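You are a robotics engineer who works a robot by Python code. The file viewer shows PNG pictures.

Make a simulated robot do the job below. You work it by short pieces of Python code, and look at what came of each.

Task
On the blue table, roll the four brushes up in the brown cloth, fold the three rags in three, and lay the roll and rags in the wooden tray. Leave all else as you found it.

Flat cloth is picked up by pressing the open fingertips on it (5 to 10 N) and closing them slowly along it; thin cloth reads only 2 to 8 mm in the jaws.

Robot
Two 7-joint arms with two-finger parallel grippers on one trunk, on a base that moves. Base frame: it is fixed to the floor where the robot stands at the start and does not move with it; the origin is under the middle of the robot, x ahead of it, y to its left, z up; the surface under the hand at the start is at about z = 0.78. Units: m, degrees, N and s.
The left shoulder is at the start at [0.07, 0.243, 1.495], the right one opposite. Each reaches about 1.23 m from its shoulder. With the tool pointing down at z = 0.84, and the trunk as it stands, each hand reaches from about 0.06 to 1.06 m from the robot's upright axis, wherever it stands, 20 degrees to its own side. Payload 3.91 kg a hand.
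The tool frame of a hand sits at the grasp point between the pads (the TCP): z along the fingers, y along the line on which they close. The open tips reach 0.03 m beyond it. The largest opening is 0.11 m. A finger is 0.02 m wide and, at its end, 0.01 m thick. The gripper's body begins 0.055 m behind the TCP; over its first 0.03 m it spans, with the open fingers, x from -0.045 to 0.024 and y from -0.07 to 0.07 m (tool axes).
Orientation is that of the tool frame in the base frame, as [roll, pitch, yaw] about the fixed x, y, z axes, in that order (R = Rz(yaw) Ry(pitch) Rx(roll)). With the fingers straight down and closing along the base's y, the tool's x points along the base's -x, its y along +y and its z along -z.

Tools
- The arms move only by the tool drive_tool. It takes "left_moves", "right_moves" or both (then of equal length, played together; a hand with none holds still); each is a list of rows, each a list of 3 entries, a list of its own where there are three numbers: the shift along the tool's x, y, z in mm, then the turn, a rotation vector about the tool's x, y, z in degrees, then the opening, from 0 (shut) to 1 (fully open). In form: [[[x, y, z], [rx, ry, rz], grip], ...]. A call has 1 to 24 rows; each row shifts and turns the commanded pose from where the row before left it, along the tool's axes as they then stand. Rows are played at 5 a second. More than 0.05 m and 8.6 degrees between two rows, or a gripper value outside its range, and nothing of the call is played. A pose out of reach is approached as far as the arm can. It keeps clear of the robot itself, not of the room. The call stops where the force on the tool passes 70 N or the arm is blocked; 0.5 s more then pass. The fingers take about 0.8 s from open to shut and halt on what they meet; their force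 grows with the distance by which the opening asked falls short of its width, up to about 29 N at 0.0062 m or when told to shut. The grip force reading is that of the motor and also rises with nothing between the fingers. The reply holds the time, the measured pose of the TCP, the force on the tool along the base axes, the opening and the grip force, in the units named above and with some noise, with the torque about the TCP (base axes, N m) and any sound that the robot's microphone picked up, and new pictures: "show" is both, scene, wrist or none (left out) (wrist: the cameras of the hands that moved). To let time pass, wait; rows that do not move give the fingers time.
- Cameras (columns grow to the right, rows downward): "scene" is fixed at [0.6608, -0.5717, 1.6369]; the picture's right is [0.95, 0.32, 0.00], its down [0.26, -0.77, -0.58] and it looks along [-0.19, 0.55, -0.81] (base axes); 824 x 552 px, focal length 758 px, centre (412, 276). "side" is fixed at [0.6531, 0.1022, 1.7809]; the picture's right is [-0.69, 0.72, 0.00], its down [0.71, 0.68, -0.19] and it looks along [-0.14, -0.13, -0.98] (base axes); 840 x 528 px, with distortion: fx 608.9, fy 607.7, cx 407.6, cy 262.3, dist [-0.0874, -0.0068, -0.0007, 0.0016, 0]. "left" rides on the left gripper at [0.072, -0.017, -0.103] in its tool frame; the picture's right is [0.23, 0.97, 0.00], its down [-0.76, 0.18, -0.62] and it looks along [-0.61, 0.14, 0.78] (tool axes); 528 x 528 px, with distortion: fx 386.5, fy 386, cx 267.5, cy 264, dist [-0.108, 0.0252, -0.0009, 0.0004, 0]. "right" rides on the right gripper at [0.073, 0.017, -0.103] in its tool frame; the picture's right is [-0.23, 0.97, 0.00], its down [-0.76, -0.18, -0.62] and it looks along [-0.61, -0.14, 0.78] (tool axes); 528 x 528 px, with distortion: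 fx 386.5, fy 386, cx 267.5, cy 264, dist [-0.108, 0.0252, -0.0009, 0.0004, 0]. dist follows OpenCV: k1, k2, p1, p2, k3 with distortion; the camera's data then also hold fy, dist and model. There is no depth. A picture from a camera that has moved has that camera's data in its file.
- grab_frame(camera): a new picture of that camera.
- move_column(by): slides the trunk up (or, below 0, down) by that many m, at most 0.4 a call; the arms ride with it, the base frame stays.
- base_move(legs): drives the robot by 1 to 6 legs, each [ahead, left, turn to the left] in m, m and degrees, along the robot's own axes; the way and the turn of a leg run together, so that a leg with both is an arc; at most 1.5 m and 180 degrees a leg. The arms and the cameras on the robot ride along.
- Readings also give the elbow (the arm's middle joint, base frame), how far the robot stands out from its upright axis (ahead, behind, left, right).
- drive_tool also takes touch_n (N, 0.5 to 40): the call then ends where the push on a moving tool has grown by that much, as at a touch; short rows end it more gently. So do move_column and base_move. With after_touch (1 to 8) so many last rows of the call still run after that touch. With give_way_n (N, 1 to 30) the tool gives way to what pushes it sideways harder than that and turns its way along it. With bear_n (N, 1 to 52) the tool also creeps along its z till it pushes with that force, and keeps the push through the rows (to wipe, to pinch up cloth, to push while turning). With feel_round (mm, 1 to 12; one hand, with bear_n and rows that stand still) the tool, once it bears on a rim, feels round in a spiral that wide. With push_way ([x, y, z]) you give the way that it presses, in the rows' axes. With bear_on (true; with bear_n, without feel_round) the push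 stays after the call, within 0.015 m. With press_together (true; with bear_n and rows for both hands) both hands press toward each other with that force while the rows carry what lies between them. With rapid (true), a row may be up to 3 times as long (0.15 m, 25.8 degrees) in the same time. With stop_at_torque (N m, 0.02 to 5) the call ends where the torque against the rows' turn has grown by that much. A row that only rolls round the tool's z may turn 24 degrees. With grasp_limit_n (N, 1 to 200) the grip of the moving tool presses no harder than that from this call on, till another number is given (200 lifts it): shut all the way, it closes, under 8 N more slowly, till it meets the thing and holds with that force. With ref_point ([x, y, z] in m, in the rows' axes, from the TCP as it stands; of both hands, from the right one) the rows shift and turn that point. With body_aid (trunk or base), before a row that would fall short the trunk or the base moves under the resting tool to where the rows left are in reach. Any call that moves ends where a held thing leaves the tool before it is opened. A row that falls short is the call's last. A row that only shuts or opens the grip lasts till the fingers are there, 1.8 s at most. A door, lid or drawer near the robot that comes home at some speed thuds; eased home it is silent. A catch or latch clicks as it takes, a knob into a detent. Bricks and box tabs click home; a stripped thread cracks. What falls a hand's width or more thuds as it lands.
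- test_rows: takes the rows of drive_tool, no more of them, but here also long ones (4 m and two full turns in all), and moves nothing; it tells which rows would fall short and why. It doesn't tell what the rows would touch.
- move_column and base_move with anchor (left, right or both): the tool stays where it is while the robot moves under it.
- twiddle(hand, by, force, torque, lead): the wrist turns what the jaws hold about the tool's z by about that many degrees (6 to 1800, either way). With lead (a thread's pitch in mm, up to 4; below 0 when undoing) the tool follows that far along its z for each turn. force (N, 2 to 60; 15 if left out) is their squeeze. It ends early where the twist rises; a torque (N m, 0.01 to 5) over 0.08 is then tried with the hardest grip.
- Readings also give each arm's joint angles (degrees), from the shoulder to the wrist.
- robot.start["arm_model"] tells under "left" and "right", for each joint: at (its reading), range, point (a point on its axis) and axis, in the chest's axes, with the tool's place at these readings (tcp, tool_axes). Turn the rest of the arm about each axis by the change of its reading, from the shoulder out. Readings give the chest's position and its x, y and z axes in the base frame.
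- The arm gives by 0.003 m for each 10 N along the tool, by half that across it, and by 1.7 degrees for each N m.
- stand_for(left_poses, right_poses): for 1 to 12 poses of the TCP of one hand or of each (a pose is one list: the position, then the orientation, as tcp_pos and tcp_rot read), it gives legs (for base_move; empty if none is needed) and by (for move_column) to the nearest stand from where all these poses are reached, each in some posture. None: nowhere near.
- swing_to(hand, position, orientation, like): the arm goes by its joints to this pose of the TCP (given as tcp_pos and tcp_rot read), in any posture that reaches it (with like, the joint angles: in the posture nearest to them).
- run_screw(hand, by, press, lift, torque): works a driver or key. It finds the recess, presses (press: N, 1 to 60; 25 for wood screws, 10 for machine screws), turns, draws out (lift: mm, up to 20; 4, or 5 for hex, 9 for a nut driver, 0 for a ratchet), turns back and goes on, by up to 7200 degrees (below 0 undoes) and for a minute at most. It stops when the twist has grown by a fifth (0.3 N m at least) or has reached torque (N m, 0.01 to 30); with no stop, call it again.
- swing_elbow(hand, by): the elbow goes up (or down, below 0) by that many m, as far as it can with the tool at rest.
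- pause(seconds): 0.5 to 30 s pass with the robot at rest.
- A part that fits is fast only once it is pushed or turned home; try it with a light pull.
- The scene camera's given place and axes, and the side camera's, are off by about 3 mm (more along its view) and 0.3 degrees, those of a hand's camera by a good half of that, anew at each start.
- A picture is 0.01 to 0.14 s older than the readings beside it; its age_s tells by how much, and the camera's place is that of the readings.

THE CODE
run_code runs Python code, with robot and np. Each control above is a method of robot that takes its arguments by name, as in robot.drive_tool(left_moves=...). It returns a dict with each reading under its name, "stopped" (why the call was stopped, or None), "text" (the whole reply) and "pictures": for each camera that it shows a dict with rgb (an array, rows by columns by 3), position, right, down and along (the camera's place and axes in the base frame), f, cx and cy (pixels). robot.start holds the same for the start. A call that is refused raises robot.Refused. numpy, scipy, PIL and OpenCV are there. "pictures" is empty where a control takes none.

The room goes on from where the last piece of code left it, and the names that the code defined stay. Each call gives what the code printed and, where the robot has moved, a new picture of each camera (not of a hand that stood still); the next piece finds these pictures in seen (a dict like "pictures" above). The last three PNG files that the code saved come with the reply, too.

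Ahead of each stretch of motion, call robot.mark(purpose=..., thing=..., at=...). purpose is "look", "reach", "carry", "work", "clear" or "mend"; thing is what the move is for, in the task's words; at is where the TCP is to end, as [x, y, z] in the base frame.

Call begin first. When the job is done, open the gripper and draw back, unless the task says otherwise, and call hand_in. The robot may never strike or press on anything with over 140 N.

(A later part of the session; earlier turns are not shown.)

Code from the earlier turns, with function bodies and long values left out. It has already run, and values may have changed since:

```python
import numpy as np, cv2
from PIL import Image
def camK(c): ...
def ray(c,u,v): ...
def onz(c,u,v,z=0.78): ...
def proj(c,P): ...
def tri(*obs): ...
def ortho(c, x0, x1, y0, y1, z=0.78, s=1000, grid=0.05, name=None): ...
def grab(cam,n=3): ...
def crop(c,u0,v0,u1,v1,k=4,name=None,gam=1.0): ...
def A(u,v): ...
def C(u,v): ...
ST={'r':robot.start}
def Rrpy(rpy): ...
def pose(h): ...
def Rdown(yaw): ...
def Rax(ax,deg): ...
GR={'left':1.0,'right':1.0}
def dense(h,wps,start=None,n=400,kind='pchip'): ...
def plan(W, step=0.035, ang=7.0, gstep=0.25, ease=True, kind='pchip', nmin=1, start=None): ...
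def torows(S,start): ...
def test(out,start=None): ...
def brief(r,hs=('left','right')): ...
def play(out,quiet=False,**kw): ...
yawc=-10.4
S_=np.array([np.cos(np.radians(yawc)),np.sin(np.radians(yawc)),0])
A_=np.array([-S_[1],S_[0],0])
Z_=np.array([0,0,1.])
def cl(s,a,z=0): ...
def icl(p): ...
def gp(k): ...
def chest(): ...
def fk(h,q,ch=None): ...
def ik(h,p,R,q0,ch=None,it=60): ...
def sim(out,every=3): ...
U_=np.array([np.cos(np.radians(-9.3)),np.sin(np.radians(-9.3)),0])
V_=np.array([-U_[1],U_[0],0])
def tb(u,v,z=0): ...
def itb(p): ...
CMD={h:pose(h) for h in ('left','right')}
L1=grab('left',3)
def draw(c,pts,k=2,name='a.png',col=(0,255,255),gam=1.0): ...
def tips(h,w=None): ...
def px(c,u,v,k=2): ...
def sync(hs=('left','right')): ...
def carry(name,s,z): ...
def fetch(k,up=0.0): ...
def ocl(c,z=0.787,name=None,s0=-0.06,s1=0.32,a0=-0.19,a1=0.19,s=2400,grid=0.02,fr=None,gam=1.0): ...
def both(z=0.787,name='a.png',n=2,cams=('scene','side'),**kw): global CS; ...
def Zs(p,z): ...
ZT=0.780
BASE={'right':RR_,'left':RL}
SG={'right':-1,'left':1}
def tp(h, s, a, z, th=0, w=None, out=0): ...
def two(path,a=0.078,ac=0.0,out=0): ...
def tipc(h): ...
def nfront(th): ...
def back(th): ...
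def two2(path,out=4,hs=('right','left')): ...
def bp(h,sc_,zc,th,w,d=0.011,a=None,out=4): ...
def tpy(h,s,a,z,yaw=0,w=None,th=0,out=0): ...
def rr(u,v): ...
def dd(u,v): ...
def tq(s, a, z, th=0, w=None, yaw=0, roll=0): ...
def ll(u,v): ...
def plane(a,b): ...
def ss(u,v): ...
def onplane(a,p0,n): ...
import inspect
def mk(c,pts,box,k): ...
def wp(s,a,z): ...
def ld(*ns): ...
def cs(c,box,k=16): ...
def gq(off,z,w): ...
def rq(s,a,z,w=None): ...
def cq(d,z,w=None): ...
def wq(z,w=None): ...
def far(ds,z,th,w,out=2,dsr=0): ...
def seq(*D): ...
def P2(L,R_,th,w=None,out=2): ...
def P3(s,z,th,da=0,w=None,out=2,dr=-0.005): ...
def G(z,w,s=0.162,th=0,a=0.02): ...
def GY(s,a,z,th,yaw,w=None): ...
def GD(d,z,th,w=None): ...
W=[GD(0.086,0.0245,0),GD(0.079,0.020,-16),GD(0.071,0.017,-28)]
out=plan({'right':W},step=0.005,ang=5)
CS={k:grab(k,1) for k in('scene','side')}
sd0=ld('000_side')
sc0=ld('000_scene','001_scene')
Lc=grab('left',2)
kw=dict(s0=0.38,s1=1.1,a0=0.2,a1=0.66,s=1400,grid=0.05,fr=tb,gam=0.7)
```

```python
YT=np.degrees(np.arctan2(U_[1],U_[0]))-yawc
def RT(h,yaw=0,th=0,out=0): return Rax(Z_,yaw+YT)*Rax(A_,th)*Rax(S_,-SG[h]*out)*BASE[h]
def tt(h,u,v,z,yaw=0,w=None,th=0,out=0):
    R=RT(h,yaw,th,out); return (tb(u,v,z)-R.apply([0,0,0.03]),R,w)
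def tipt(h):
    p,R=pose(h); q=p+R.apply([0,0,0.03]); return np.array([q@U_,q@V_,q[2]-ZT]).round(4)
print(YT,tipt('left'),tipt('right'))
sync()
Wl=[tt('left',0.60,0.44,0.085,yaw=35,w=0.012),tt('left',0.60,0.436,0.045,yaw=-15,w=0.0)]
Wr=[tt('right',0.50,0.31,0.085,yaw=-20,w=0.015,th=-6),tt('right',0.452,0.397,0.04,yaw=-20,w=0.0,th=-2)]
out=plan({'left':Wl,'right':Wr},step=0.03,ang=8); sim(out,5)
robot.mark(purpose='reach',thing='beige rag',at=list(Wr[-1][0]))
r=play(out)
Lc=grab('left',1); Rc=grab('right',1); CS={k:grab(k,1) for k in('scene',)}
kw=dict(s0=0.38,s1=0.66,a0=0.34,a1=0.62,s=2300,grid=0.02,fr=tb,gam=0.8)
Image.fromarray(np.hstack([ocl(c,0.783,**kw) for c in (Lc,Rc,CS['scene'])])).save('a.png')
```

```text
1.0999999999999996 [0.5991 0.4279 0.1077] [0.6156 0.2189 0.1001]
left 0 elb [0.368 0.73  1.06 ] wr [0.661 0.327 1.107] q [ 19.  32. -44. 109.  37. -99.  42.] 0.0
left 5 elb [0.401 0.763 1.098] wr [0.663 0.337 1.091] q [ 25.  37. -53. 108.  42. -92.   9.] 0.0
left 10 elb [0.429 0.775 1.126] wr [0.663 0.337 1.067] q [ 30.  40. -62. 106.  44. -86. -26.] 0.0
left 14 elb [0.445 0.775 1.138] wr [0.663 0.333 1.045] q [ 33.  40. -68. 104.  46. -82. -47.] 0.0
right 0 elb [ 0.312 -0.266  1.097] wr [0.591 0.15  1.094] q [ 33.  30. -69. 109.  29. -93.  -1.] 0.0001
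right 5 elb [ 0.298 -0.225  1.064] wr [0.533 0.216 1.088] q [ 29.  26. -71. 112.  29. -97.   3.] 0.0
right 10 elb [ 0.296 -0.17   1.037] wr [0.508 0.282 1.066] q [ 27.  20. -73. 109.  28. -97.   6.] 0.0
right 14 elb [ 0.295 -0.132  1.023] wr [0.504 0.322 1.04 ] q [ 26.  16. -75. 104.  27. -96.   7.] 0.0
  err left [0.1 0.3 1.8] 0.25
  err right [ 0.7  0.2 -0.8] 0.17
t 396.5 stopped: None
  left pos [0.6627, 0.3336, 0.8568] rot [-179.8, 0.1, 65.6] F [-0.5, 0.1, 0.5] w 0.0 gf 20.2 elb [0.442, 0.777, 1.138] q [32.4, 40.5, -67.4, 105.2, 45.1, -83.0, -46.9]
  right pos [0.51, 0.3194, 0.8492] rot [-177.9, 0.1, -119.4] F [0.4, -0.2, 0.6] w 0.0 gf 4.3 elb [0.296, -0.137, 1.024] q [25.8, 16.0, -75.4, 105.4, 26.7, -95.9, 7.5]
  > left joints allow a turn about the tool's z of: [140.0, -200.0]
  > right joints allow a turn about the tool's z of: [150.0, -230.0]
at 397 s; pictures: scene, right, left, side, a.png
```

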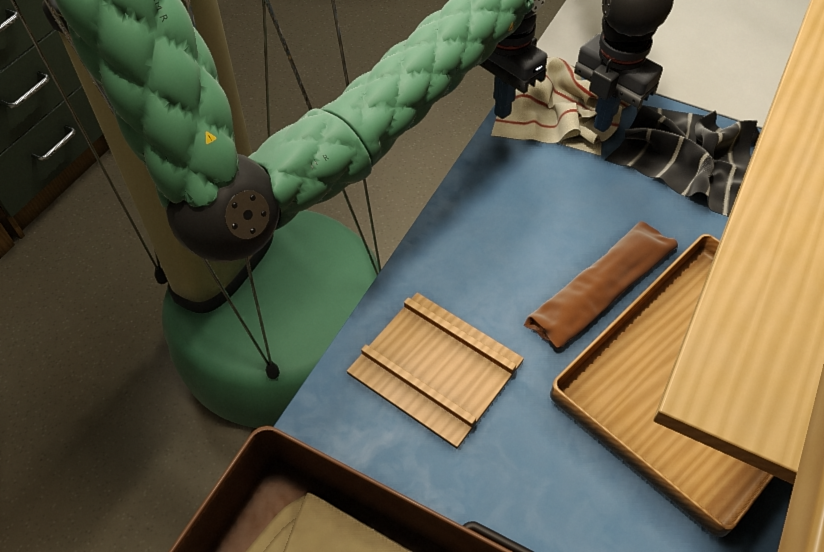

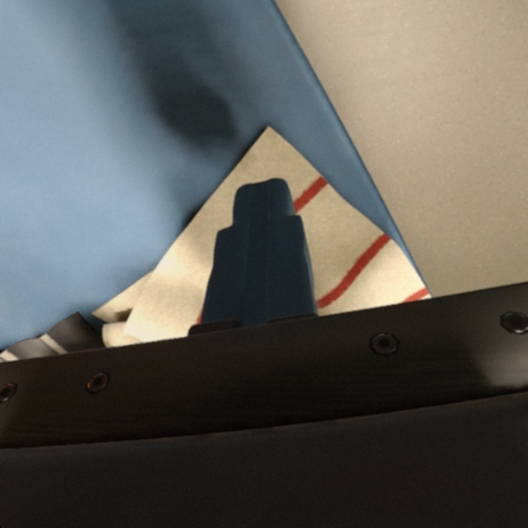

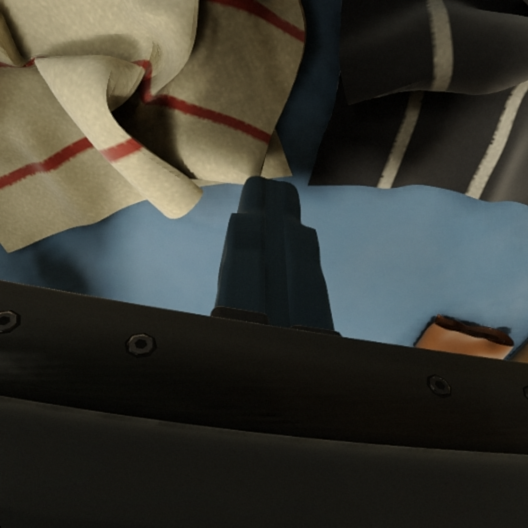

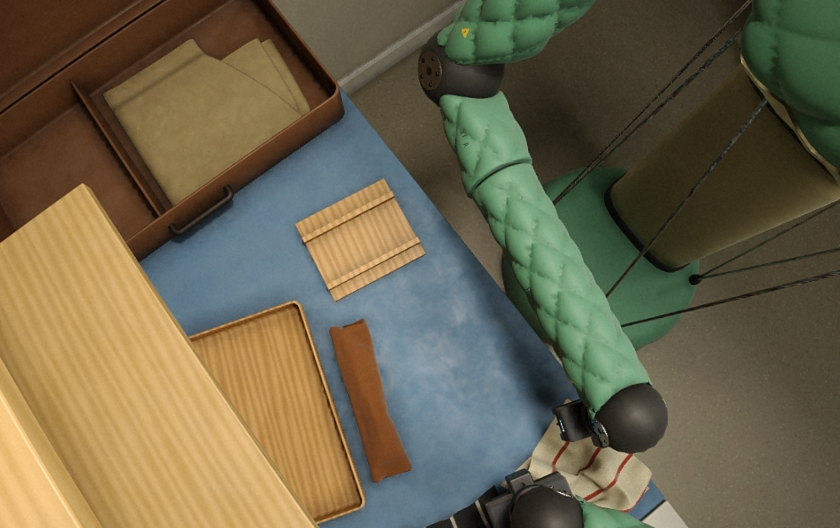

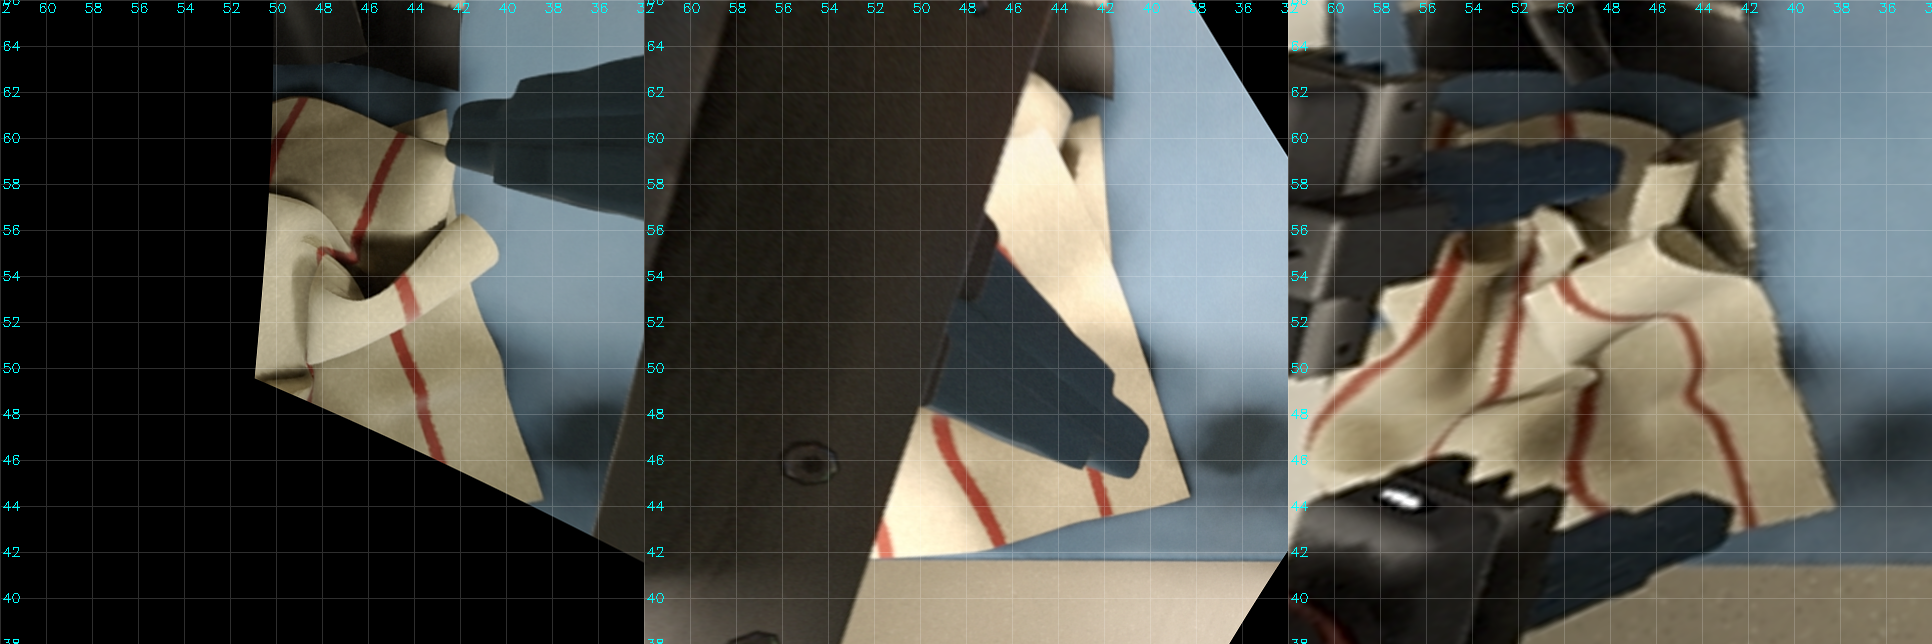

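```python
both(0.787,'a.png',n=1,s0=0.40,s1=0.84,a0=0.0,a1=0.44,s=2000,grid=0.02,fr=tb,gam=0.8)
crop(Lc,400,290,528,400,6,'b.png',gam=0.6);
```

```text
at 397 s; pictures: a.png, b.png
```

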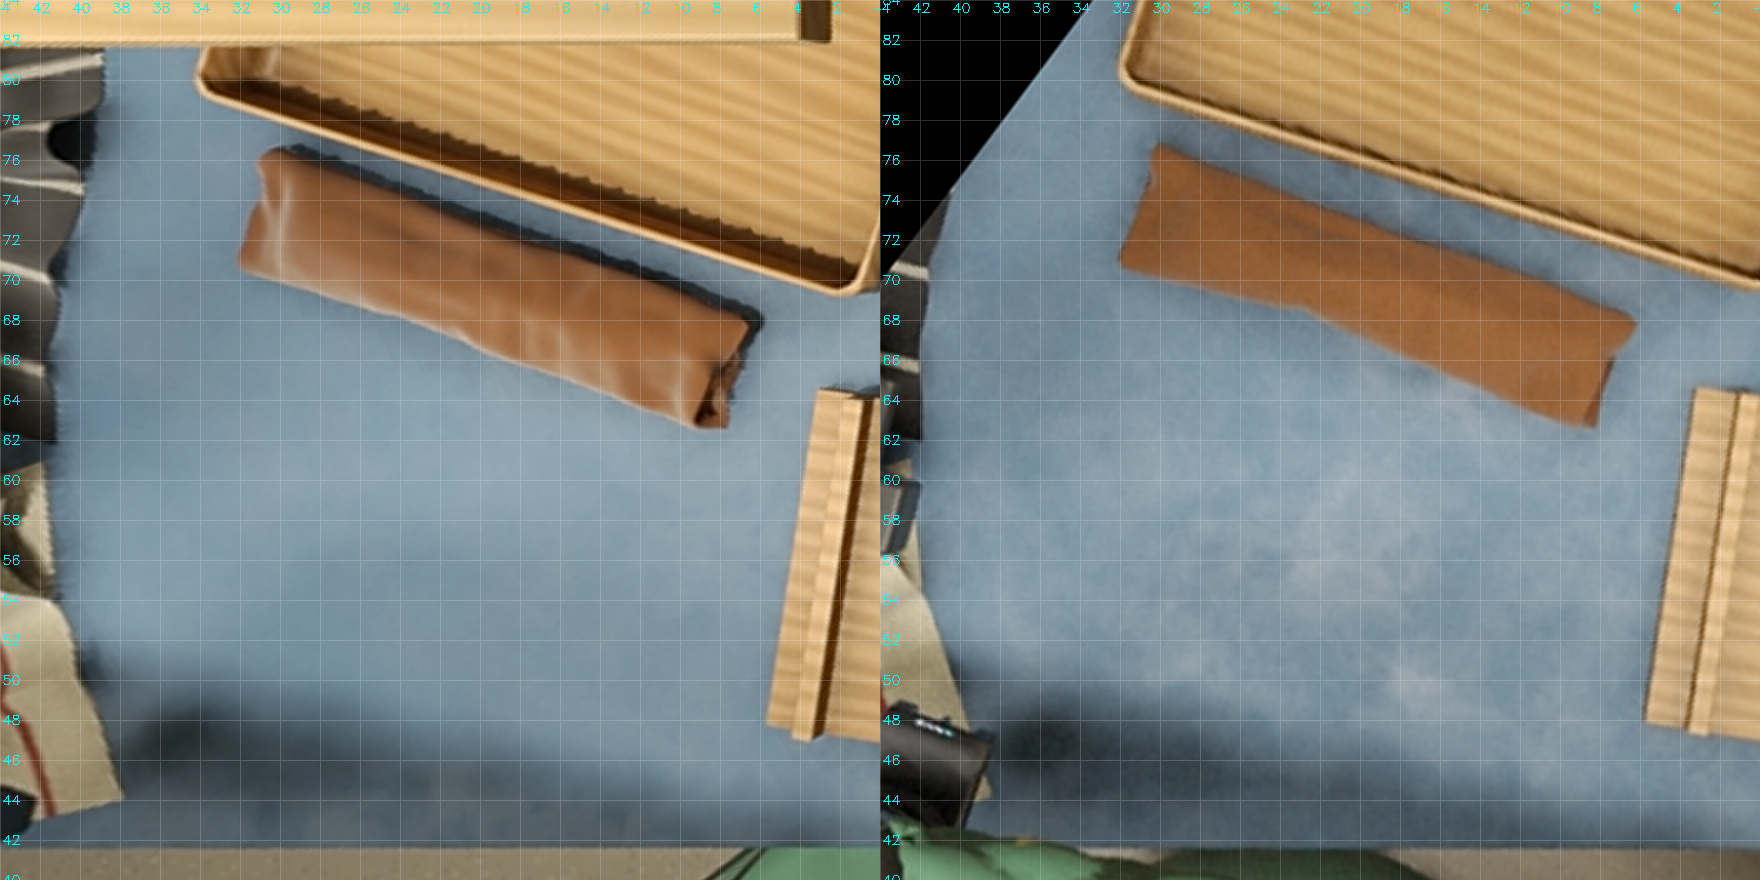

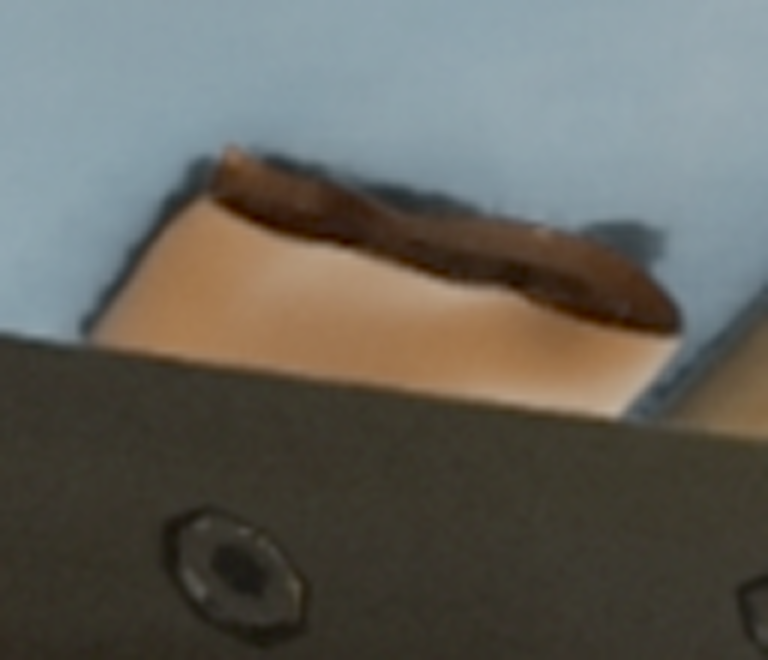

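```python
sync()
def LR(L,R_,z,yl=-15,yr=-20,w=0.0): return {'left':tt('left',L[0],L[1],z,yaw=yl,w=w),'right':tt('right',R_[0],R_[1],z,yaw=yr,w=w)}
W=seq(LR((0.600,0.425),(0.452,0.398),0.025),LR((0.599,0.432),(0.452,0.399),0.005))
robot.mark(purpose='reach',thing='beige rag',at=list(W['right'][-1][0]))
r=play(plan(W,step=0.014),quiet=True,grasp_limit_n=200)
r=play(plan(seq(LR((0.599,0.433),(0.452,0.399),0.0003)),ease=False,nmin=2))
print(tipt('left'),tipt('right'))
```

```text
err left [-0.  -0.4  2.6] 0.22
  err right [-0.2  0.3  1.1] 0.37
t 398.6 stopped: None
  left pos [0.6611, 0.3301, 0.8129] rot [179.9, -0.2, 65.7] F [-1.2, 0.0, 7.0] w 0.0 gf 20.0 elb [0.436, 0.764, 1.124] q [31.0, 38.8, -68.5, 100.9, 42.8, -79.6, -47.8]
  right pos [0.5103, 0.321, 0.8114] rot [-179.7, -0.2, -119.4] F [0.3, -0.5, 2.2] w 0.0 gf 5.1 elb [0.288, -0.131, 1.019] q [24.7, 15.5, -75.5, 101.0, 27.2, -92.2, 5.9]
  > left joints allow a turn about the tool's z of: [140.0, -190.0]
  > right joints allow a turn about the tool's z of: [150.0, -220.0]
[0.5991 0.4327 0.0029] [0.4518 0.3991 0.0014]
at 399 s; pictures: scene, right, left, side
```

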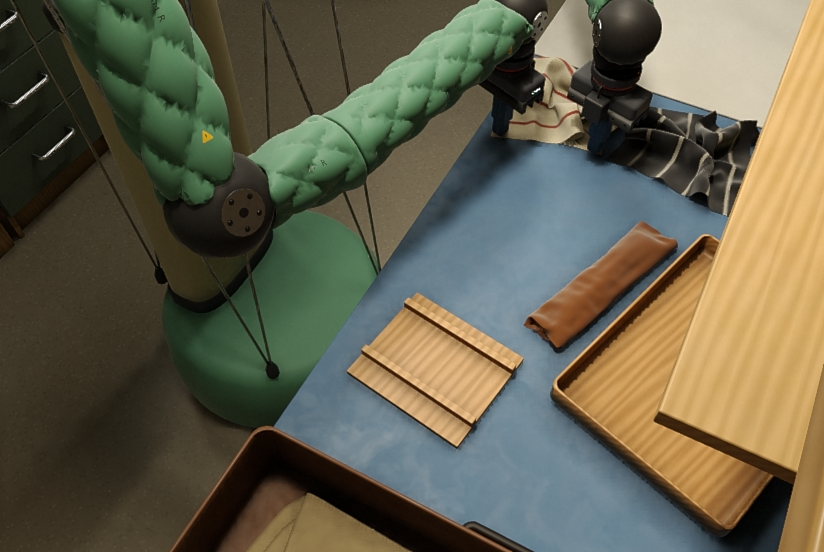

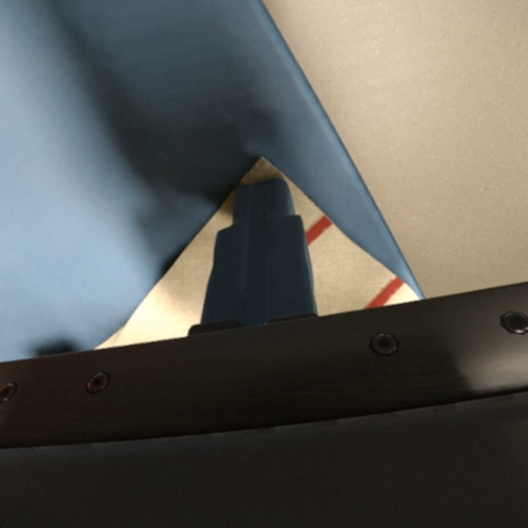

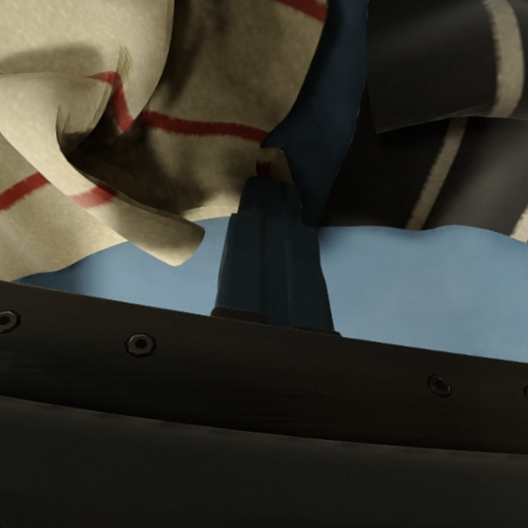

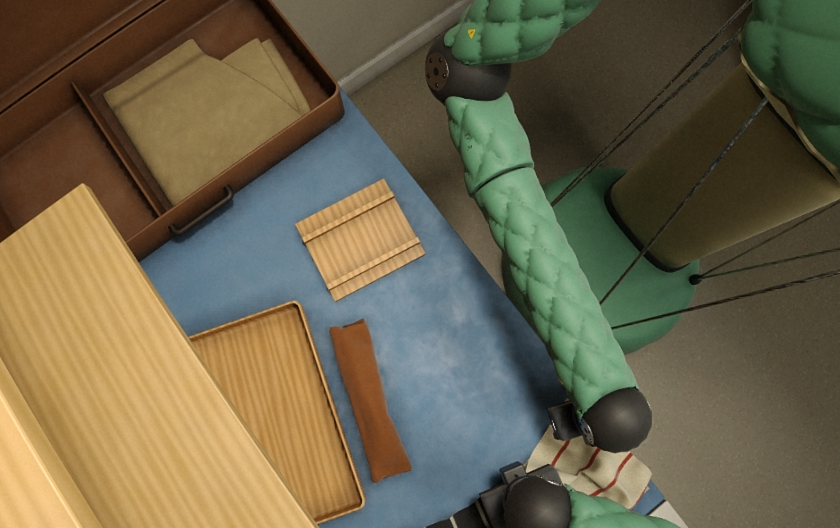

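```python
def LRz(L,R_,yl=-10,yr=-10,w=0.0): return {'left':tt('left',*L,yaw=yl,w=w),'right':tt('right',*R_,yaw=yr,w=w)}
W=seq(LRz((0.600,0.37,0.0008),(0.45,0.345,-0.0003),-12,-18),LRz((0.615,0.28,0.0006),(0.445,0.27,-0.0003),-8,-12),LRz((0.640,0.205,0.0006),(0.438,0.205,-0.0003),-5,-8))
robot.mark(purpose='work',thing='beige rag',at=list(W['right'][-1][0]))
r=play(plan(W,step=0.02))
print(tipt('left'),tipt('right'))
both(0.783,'a.png',n=1,s0=0.38,s1=0.74,a0=0.14,a1=0.56,s=2200,grid=0.02,fr=tb,gam=0.8)
```

```text
err left [ 0.5 -0.5  2.2] 0.36
  err right [-0.2 -1.7  1.7] 0.22
t 402.0 stopped: None
  left pos [0.6652, 0.0984, 0.8128] rot [180.0, -0.3, 75.9] F [-1.2, 1.2, 7.4] w 0.0 gf 19.9 elb [0.474, 0.561, 1.066] q [34.3, 16.2, -69.2, 86.8, 37.0, -86.6, -33.3]
  right pos [0.4652, 0.1298, 0.8114] rot [-179.8, -0.1, -107.3] F [1.0, 0.4, 3.8] w 0.0 gf 5.0 elb [0.227, -0.304, 1.084] q [24.4, 36.3, -75.9, 113.5, 31.7, -84.5, -8.3]
  > left joints allow a turn about the tool's z of: [160.0, -170.0]
  > right joints allow a turn about the tool's z of: [210.0, -210.0]
[0.6406 0.2048 0.0028] [0.4382 0.2032 0.0014]
at 402 s; pictures: scene, right, left, side, a.png
```

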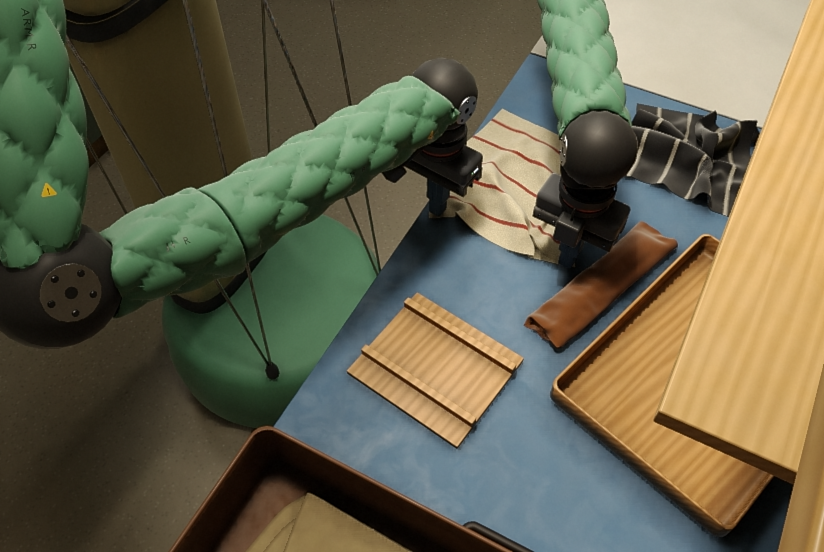

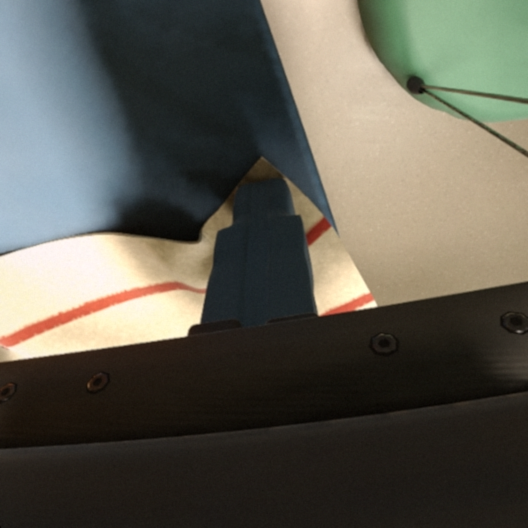

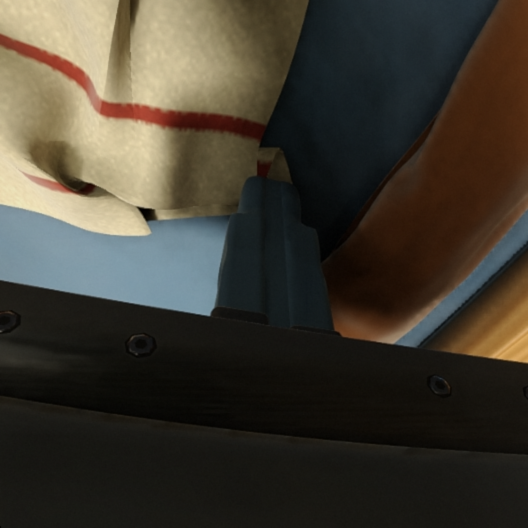

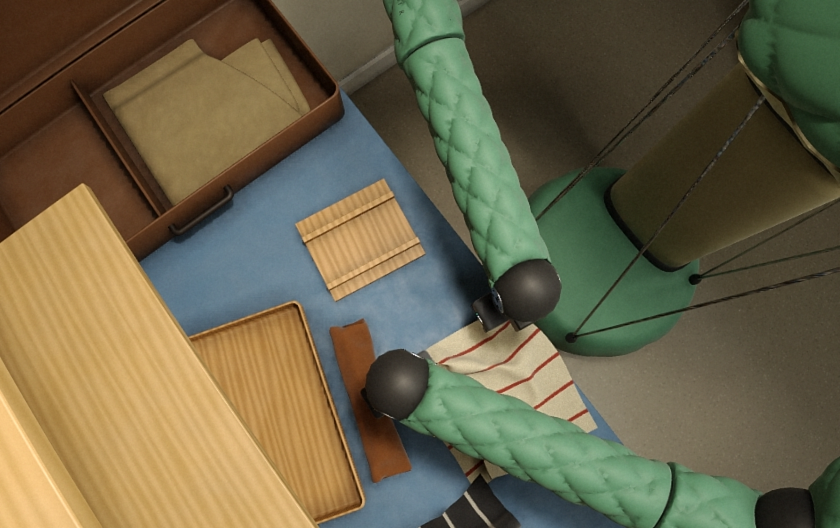

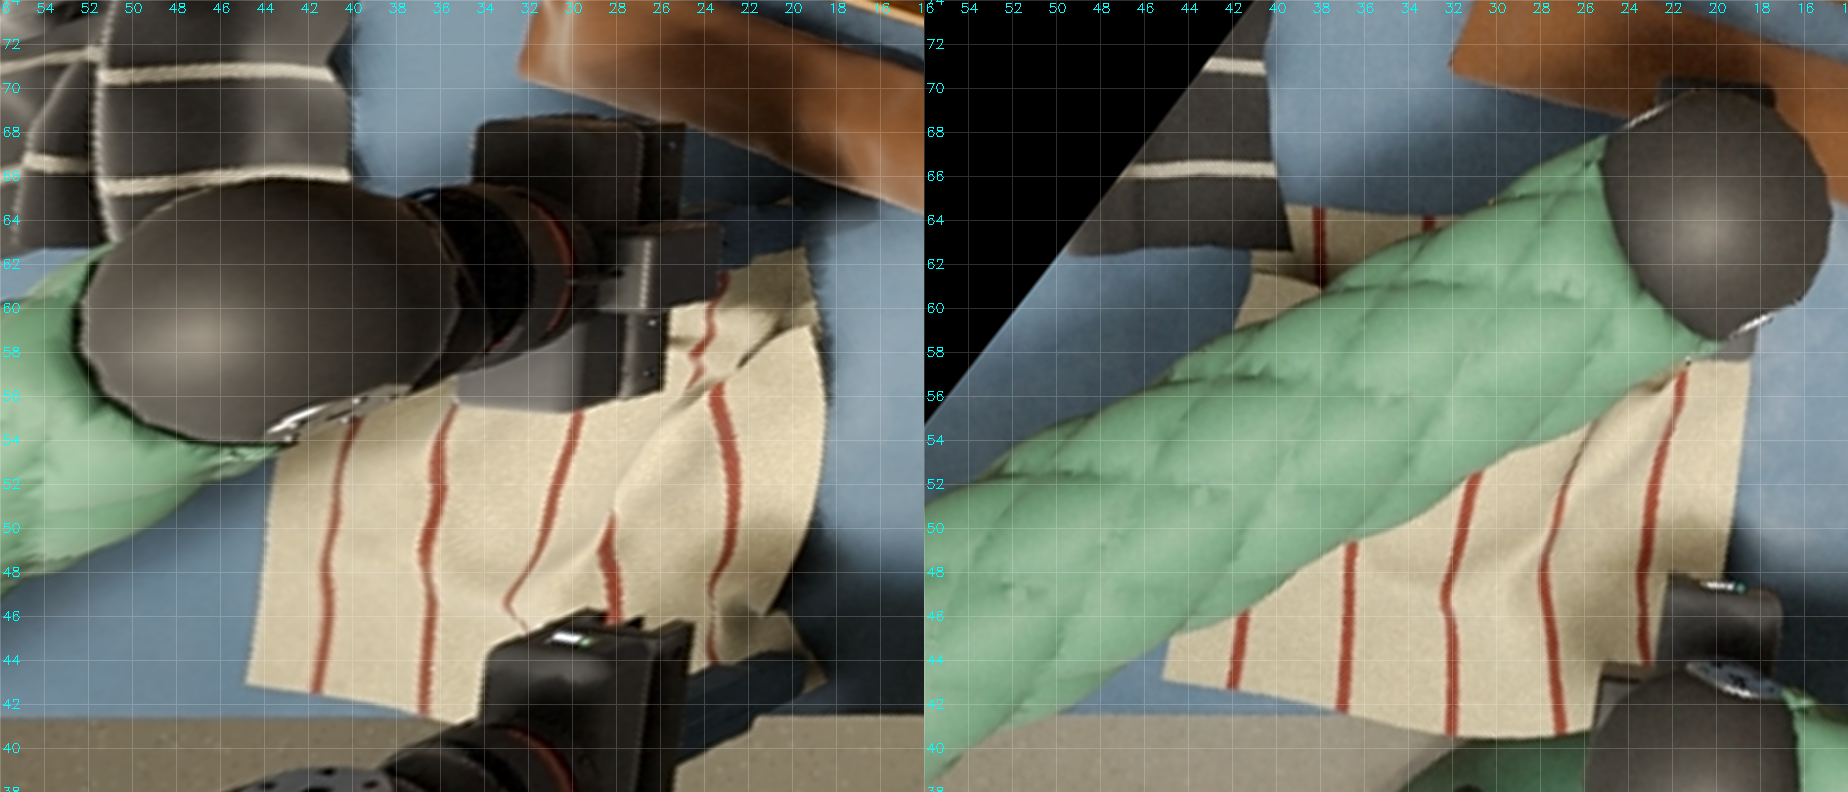

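```python
r=play(plan({'right':[tt('right',0.456,0.203,-0.0003,yaw=-8,w=0.0)]},ease=False,nmin=2),quiet=True)
Wl=[tt('left',0.638,0.207,0.035,yaw=-5,w=0.004),tt('left',0.55,0.32,0.06,yaw=-2,w=0.02),tt('left',0.44,0.42,0.04,yaw=0,w=0.03)]
Wr=[tt('right',0.456,0.203,0.02,yaw=-8,w=0.004),tt('right',0.452,0.21,0.035,yaw=-4,w=0.02),tt('right',0.447,0.217,0.04,yaw=0,w=0.03)]
robot.mark(purpose='reach',thing='beige rag',at=list(Wl[-1][0]))
r=play(plan({'left':Wl,'right':Wr},step=0.03))
def look(z=0.783,name='a.png',cams=('left','right','side'),n=1,**kw):
    global CS
    CS={k:grab(k,n) for k in cams}
    d=dict(grid=0.02,fr=tb,gam=0.8); d.update(kw)
    wd=d['a1']-d['a0']; d.setdefault('s',min(1900/len(cams)/wd,1000/(d['s1']-d['s0'])))
    Image.fromarray(np.hstack([ocl(CS[k],z,**d) for k in cams])).save(name)
look(s0=0.38,s1=0.70,a0=0.16,a1=0.48)
```

```text
err left [-0.2  0.2 -1.3] 0.54
  err right [-0.1  0.3  0.5] 0.24
t 406.3 stopped: None
  left pos [0.5019, 0.3436, 0.8487] rot [179.6, 0.2, 81.0] F [-0.5, 0.0, 0.3] w 0.03 gf 0.0 elb [0.356, 0.82, 1.116] q [19.9, 44.5, -67.7, 119.6, 34.0, -84.6, -22.7]
  right pos [0.4761, 0.1422, 0.8505] rot [-179.8, -0.1, -99.4] F [0.1, -0.5, -0.2] w 0.0299 gf 0.0 elb [0.251, -0.305, 1.094] q [27.7, 35.9, -76.6, 116.3, 34.4, -87.7, -14.1]
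  > left joints allow a turn about the tool's z of: [190.0, -230.0]
  > right joints allow a turn about the tool's z of: [220.0, -200.0]
at 406 s; pictures: scene, right, left, side, a.png
```

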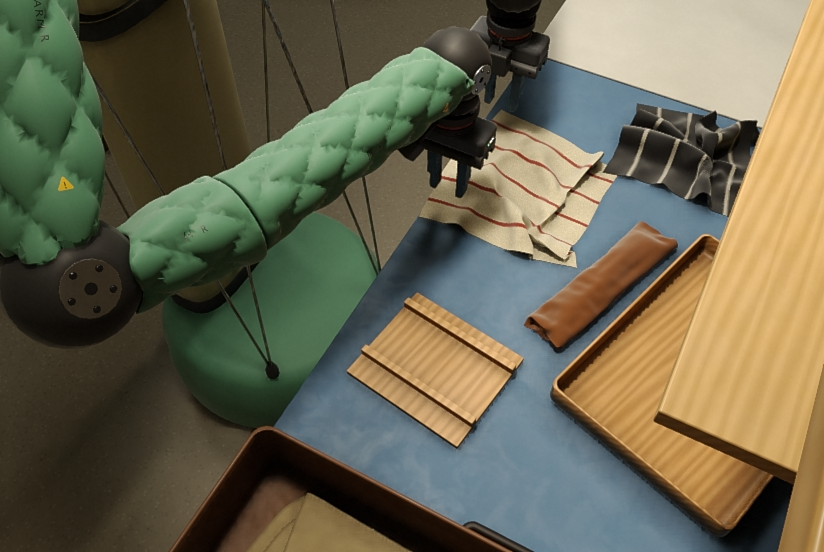

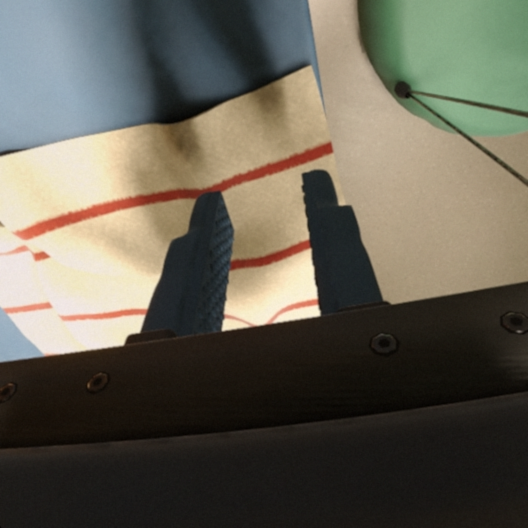

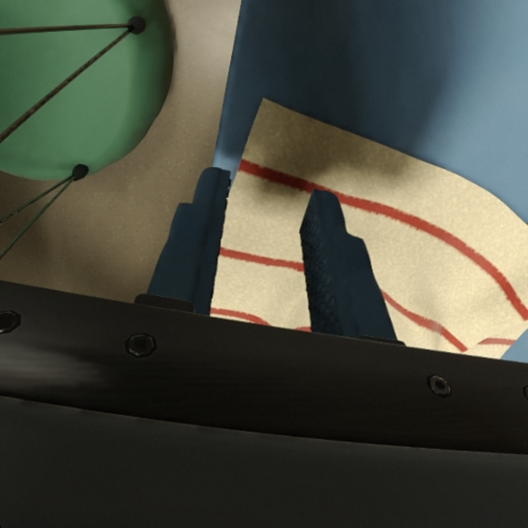

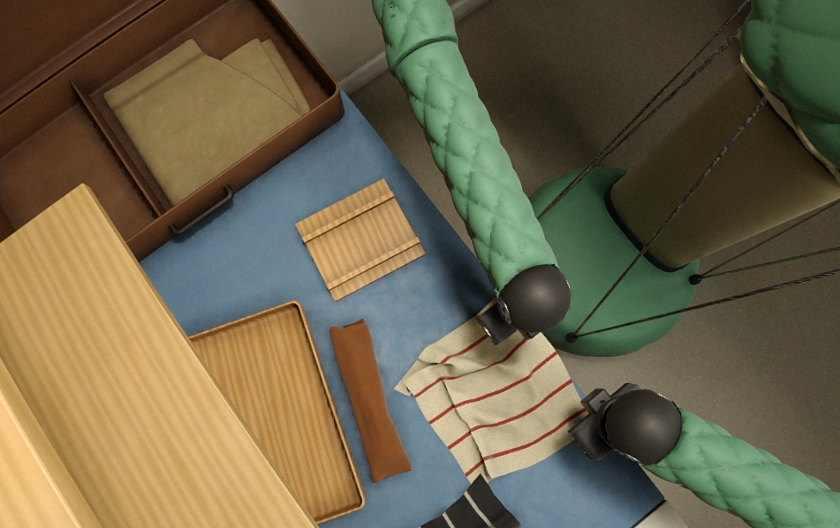

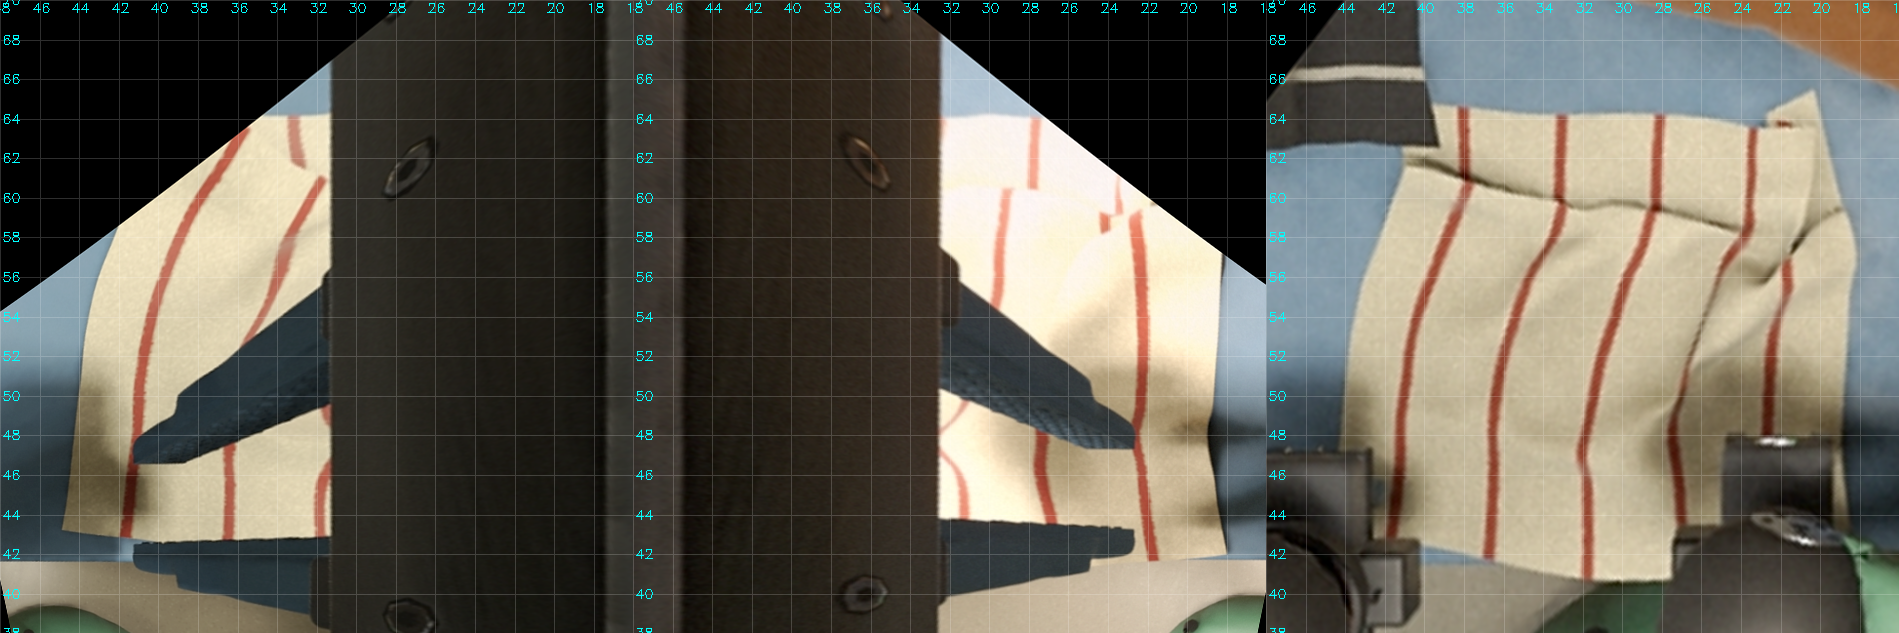

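```python
def pinch(P,dirs,z0=0.003,shift=0.011,w=0.030,yaw=None,bear=6,thing='rag',th=None,zh=0.016):
    # P: {h:(u,v)} centre of the open jaws; dirs: {h:+1/-1} way toward the cloth along the closing line
    yaw=yaw or {h:0 for h in P}; th=th or {h:0 for h in P}
    W={h:[tt(h,*P[h],zh,yaw=yaw[h],w=w,th=th[h]),tt(h,*P[h],z0,yaw=yaw[h],w=w,th=th[h])] for h in P}
    h0=list(P)[0]
    robot.mark(purpose='reach',thing=thing,at=list(W[h0][-1][0]))
    r=play(plan(W,step=0.018),quiet=True)
    sync(tuple(P))
    W={h:[(CMD[h][0]+dirs[h]*shift*Rax(Z_,yaw[h]).apply(U_),None,0.0)] for h in P}
    robot.mark(purpose='work',thing=thing,at=list(W[h0][-1][0]))
    r=play(plan(W,ease=False,nmin=8),bear_n=bear)
    for h in P:
        print(h,tipt(h)); CMD[h]=(CMD[h][0]-0.0025*Z_,CMD[h][1])
    return r
r=pinch({'left':(0.4345,0.424),'right':(0.4235,0.206)},{'left':1,'right':1},thing='beige rag')
```

```text
err left [ 0.1  0.2 -0.7] 0.22
  err right [ 0.3 -0.  -2.3] 0.22
t 409.7 stopped: None
  left pos [0.5081, 0.3465, 0.8115] rot [179.8, 0.0, 81.0] F [-1.9, -0.1, 4.6] w 0.0023 gf 19.3 elb [0.352, 0.813, 1.108] q [19.2, 43.5, -68.3, 115.1, 33.1, -81.5, -24.3]
  right pos [0.4621, 0.1328, 0.8113] rot [-179.9, -0.2, -99.4] F [-1.6, 0.3, 6.7] w 0.0 gf 2.7 elb [0.235, -0.307, 1.088] q [25.7, 36.5, -77.7, 113.5, 32.3, -84.0, -15.0]
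  > left joints allow a turn about the tool's z of: [190.0, -230.0]
  > right joints allow a turn about the tool's z of: [220.0, -200.0]
left [0.4455 0.4241 0.0015]
right [0.4346 0.2056 0.0013]
at 410 s; pictures: scene, right, left, side
```

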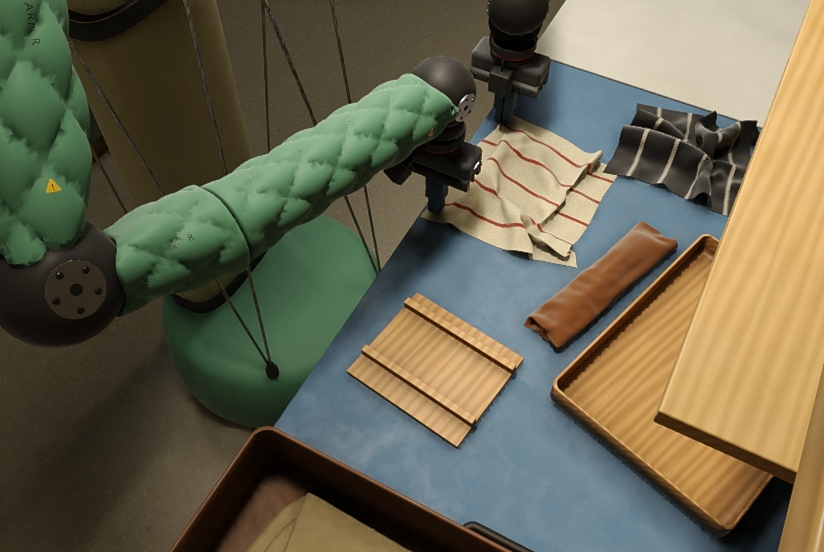

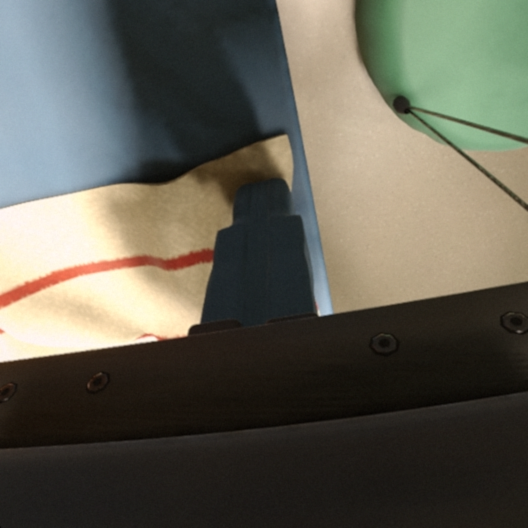

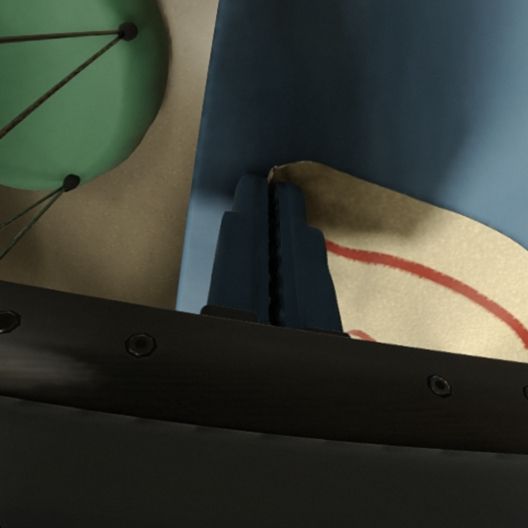

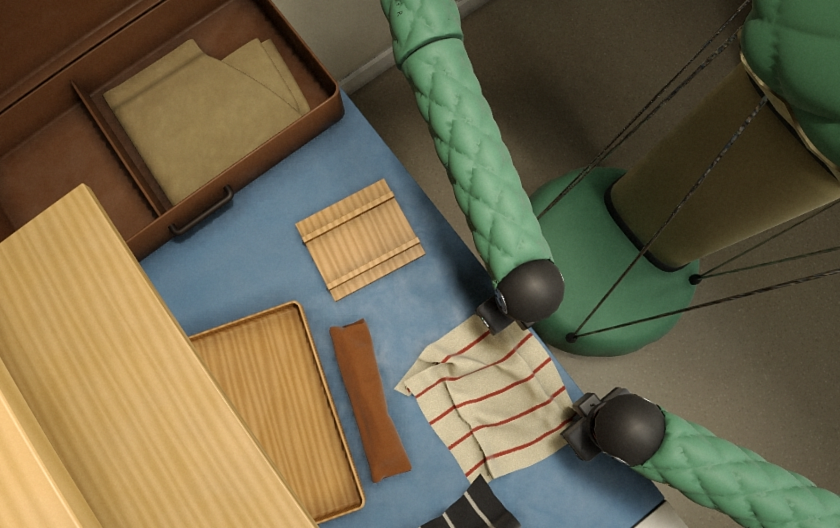

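```python
sync(('right',))
W={'right':[tt('right',0.438,0.206,0.010,w=0.006),tt('right',0.4455,0.206,0.010,w=0.030),tt('right',0.4455,0.206,0.002,w=0.032)]}
robot.mark(purpose='mend',thing='beige rag',at=list(W['right'][-1][0]))
r=play(plan(W,step=0.008,gstep=0.11,ease=False),quiet=True,grasp_limit_n=200)
print(tipt('right'),r['right_contact_force'])
sync(('right',))
r=play(plan({'right':[(CMD['right'][0]+0.006*U_,None,0.0)]},ease=False,nmin=9),bear_n=8)
print(tipt('right'))
```

```text
[0.4456 0.2066 0.0015] [0.3, -0.1, 2.7]
  err right [ 0.2  0.2 -0.2] 0.37
t 420.5 stopped: None
  right pos [0.4792, 0.131, 0.8113] rot [179.9, -0.1, -99.1] F [-1.0, -0.1, 8.6] w 0.003 gf 5.2 elb [0.243, -0.304, 1.089] q [26.6, 36.0, -77.0, 112.1, 33.7, -83.7, -16.5]
  > right joints allow a turn about the tool's z of: [220.0, -200.0]
[0.4517 0.2067 0.0013]
at 421 s; pictures: scene, right, side
```

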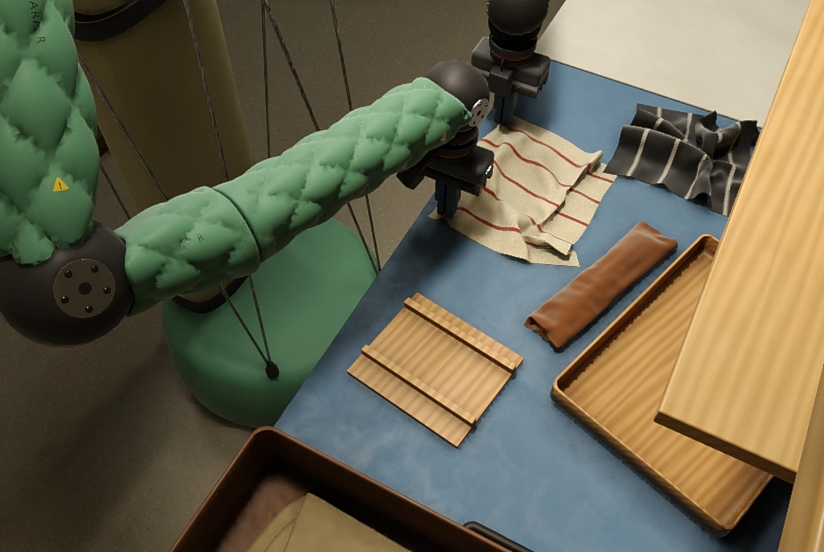

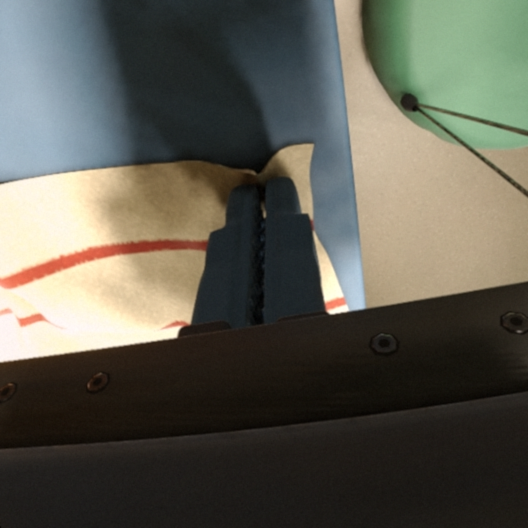

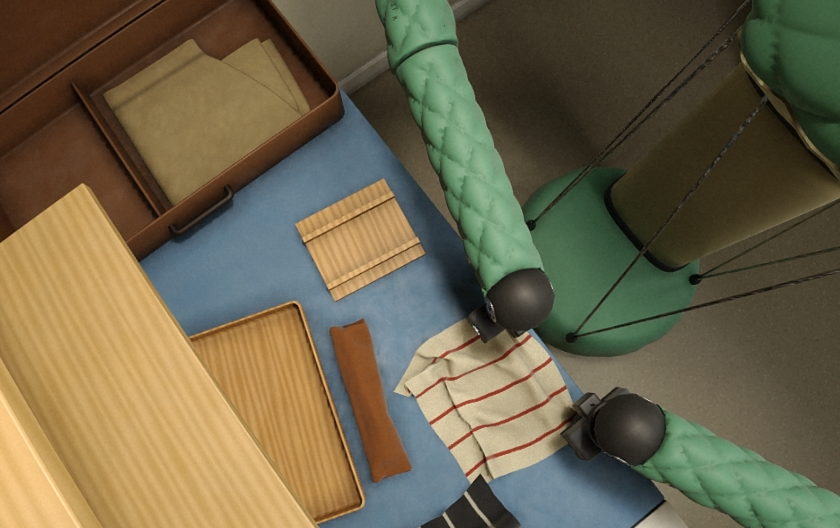

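```python
print(ST['r']['text'][-700:])
CMD['right']=(CMD['right'][0]-0.0025*Z_,CMD['right'][1])
W={h:[(CMD[h][0]+0.004*Z_,None,0.0)] for h in ('left','right')}
out=plan(W,ease=False,gstep=1); print(out['right'][-1][2],GR)
r=play(out,grasp_limit_n=25)
```

```text
9.2, 43.5, -68.3, 115.1, 33.0, -81.4, -24.3]
left_elbow: [0.352, 0.813, 1.108]
right_tcp_pos: [0.4792, 0.131, 0.8113]
right_tcp_rot: [179.9, -0.1, -99.1]
right_contact_force: [-1.0, -0.1, 8.6]
right_moment: [0.0, 0.06, -0.01]
right_grip_width: 0.003
right_grasp_force: 5.2
right_joint angles: [26.6, 36.0, -77.0, 112.1, 33.7, -83.7, -16.5]
right_elbow: [0.243, -0.304, 1.089]
right joints allow a turn about the tool's z of: [220.0, -200.0]
trunk travel left (down, up): [-0.941, -0.001]
robot x, y, heading: [0.046, 0.2639, -8.7]
stands out: [0.51, 0.27, 0.68, 0.62]
chest position: [0.0524, 0.2634, 1.4954]
chest axes: [[0.9882, -0.1529, -0.0051], [0.1529, 0.9882, -0.0005], [0.0051, -0.0002, 1.0]]
0.0 {'left': 0.0, 'right': 0.0}
  err left [-0.2  0.2  1.9] 0.0
  err right [-0.2  0.1 -0.3] 0.1
t 421.4 stopped: None
  left pos [0.5079, 0.3467, 0.8149] rot [179.8, 0.0, 81.0] F [-0.7, 0.0, 0.1] w 0.002 gf 29.4 elb [0.352, 0.814, 1.109] q [19.3, 43.7, -68.2, 115.6, 33.1, -81.7, -24.2]
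  right pos [0.479, 0.1311, 0.8125] rot [179.9, -0.1, -99.0] F [0.1, 0.2, 0.2] w 0.002 gf 29.2 elb [0.243, -0.305, 1.09] q [26.6, 36.0, -77.0, 112.3, 33.7, -83.9, -16.4]
  > left joints allow a turn about the tool's z of: [190.0, -230.0]
  > right joints allow a turn about the tool's z of: [220.0, -200.0]
at 421 s; pictures: scene, left, side
```

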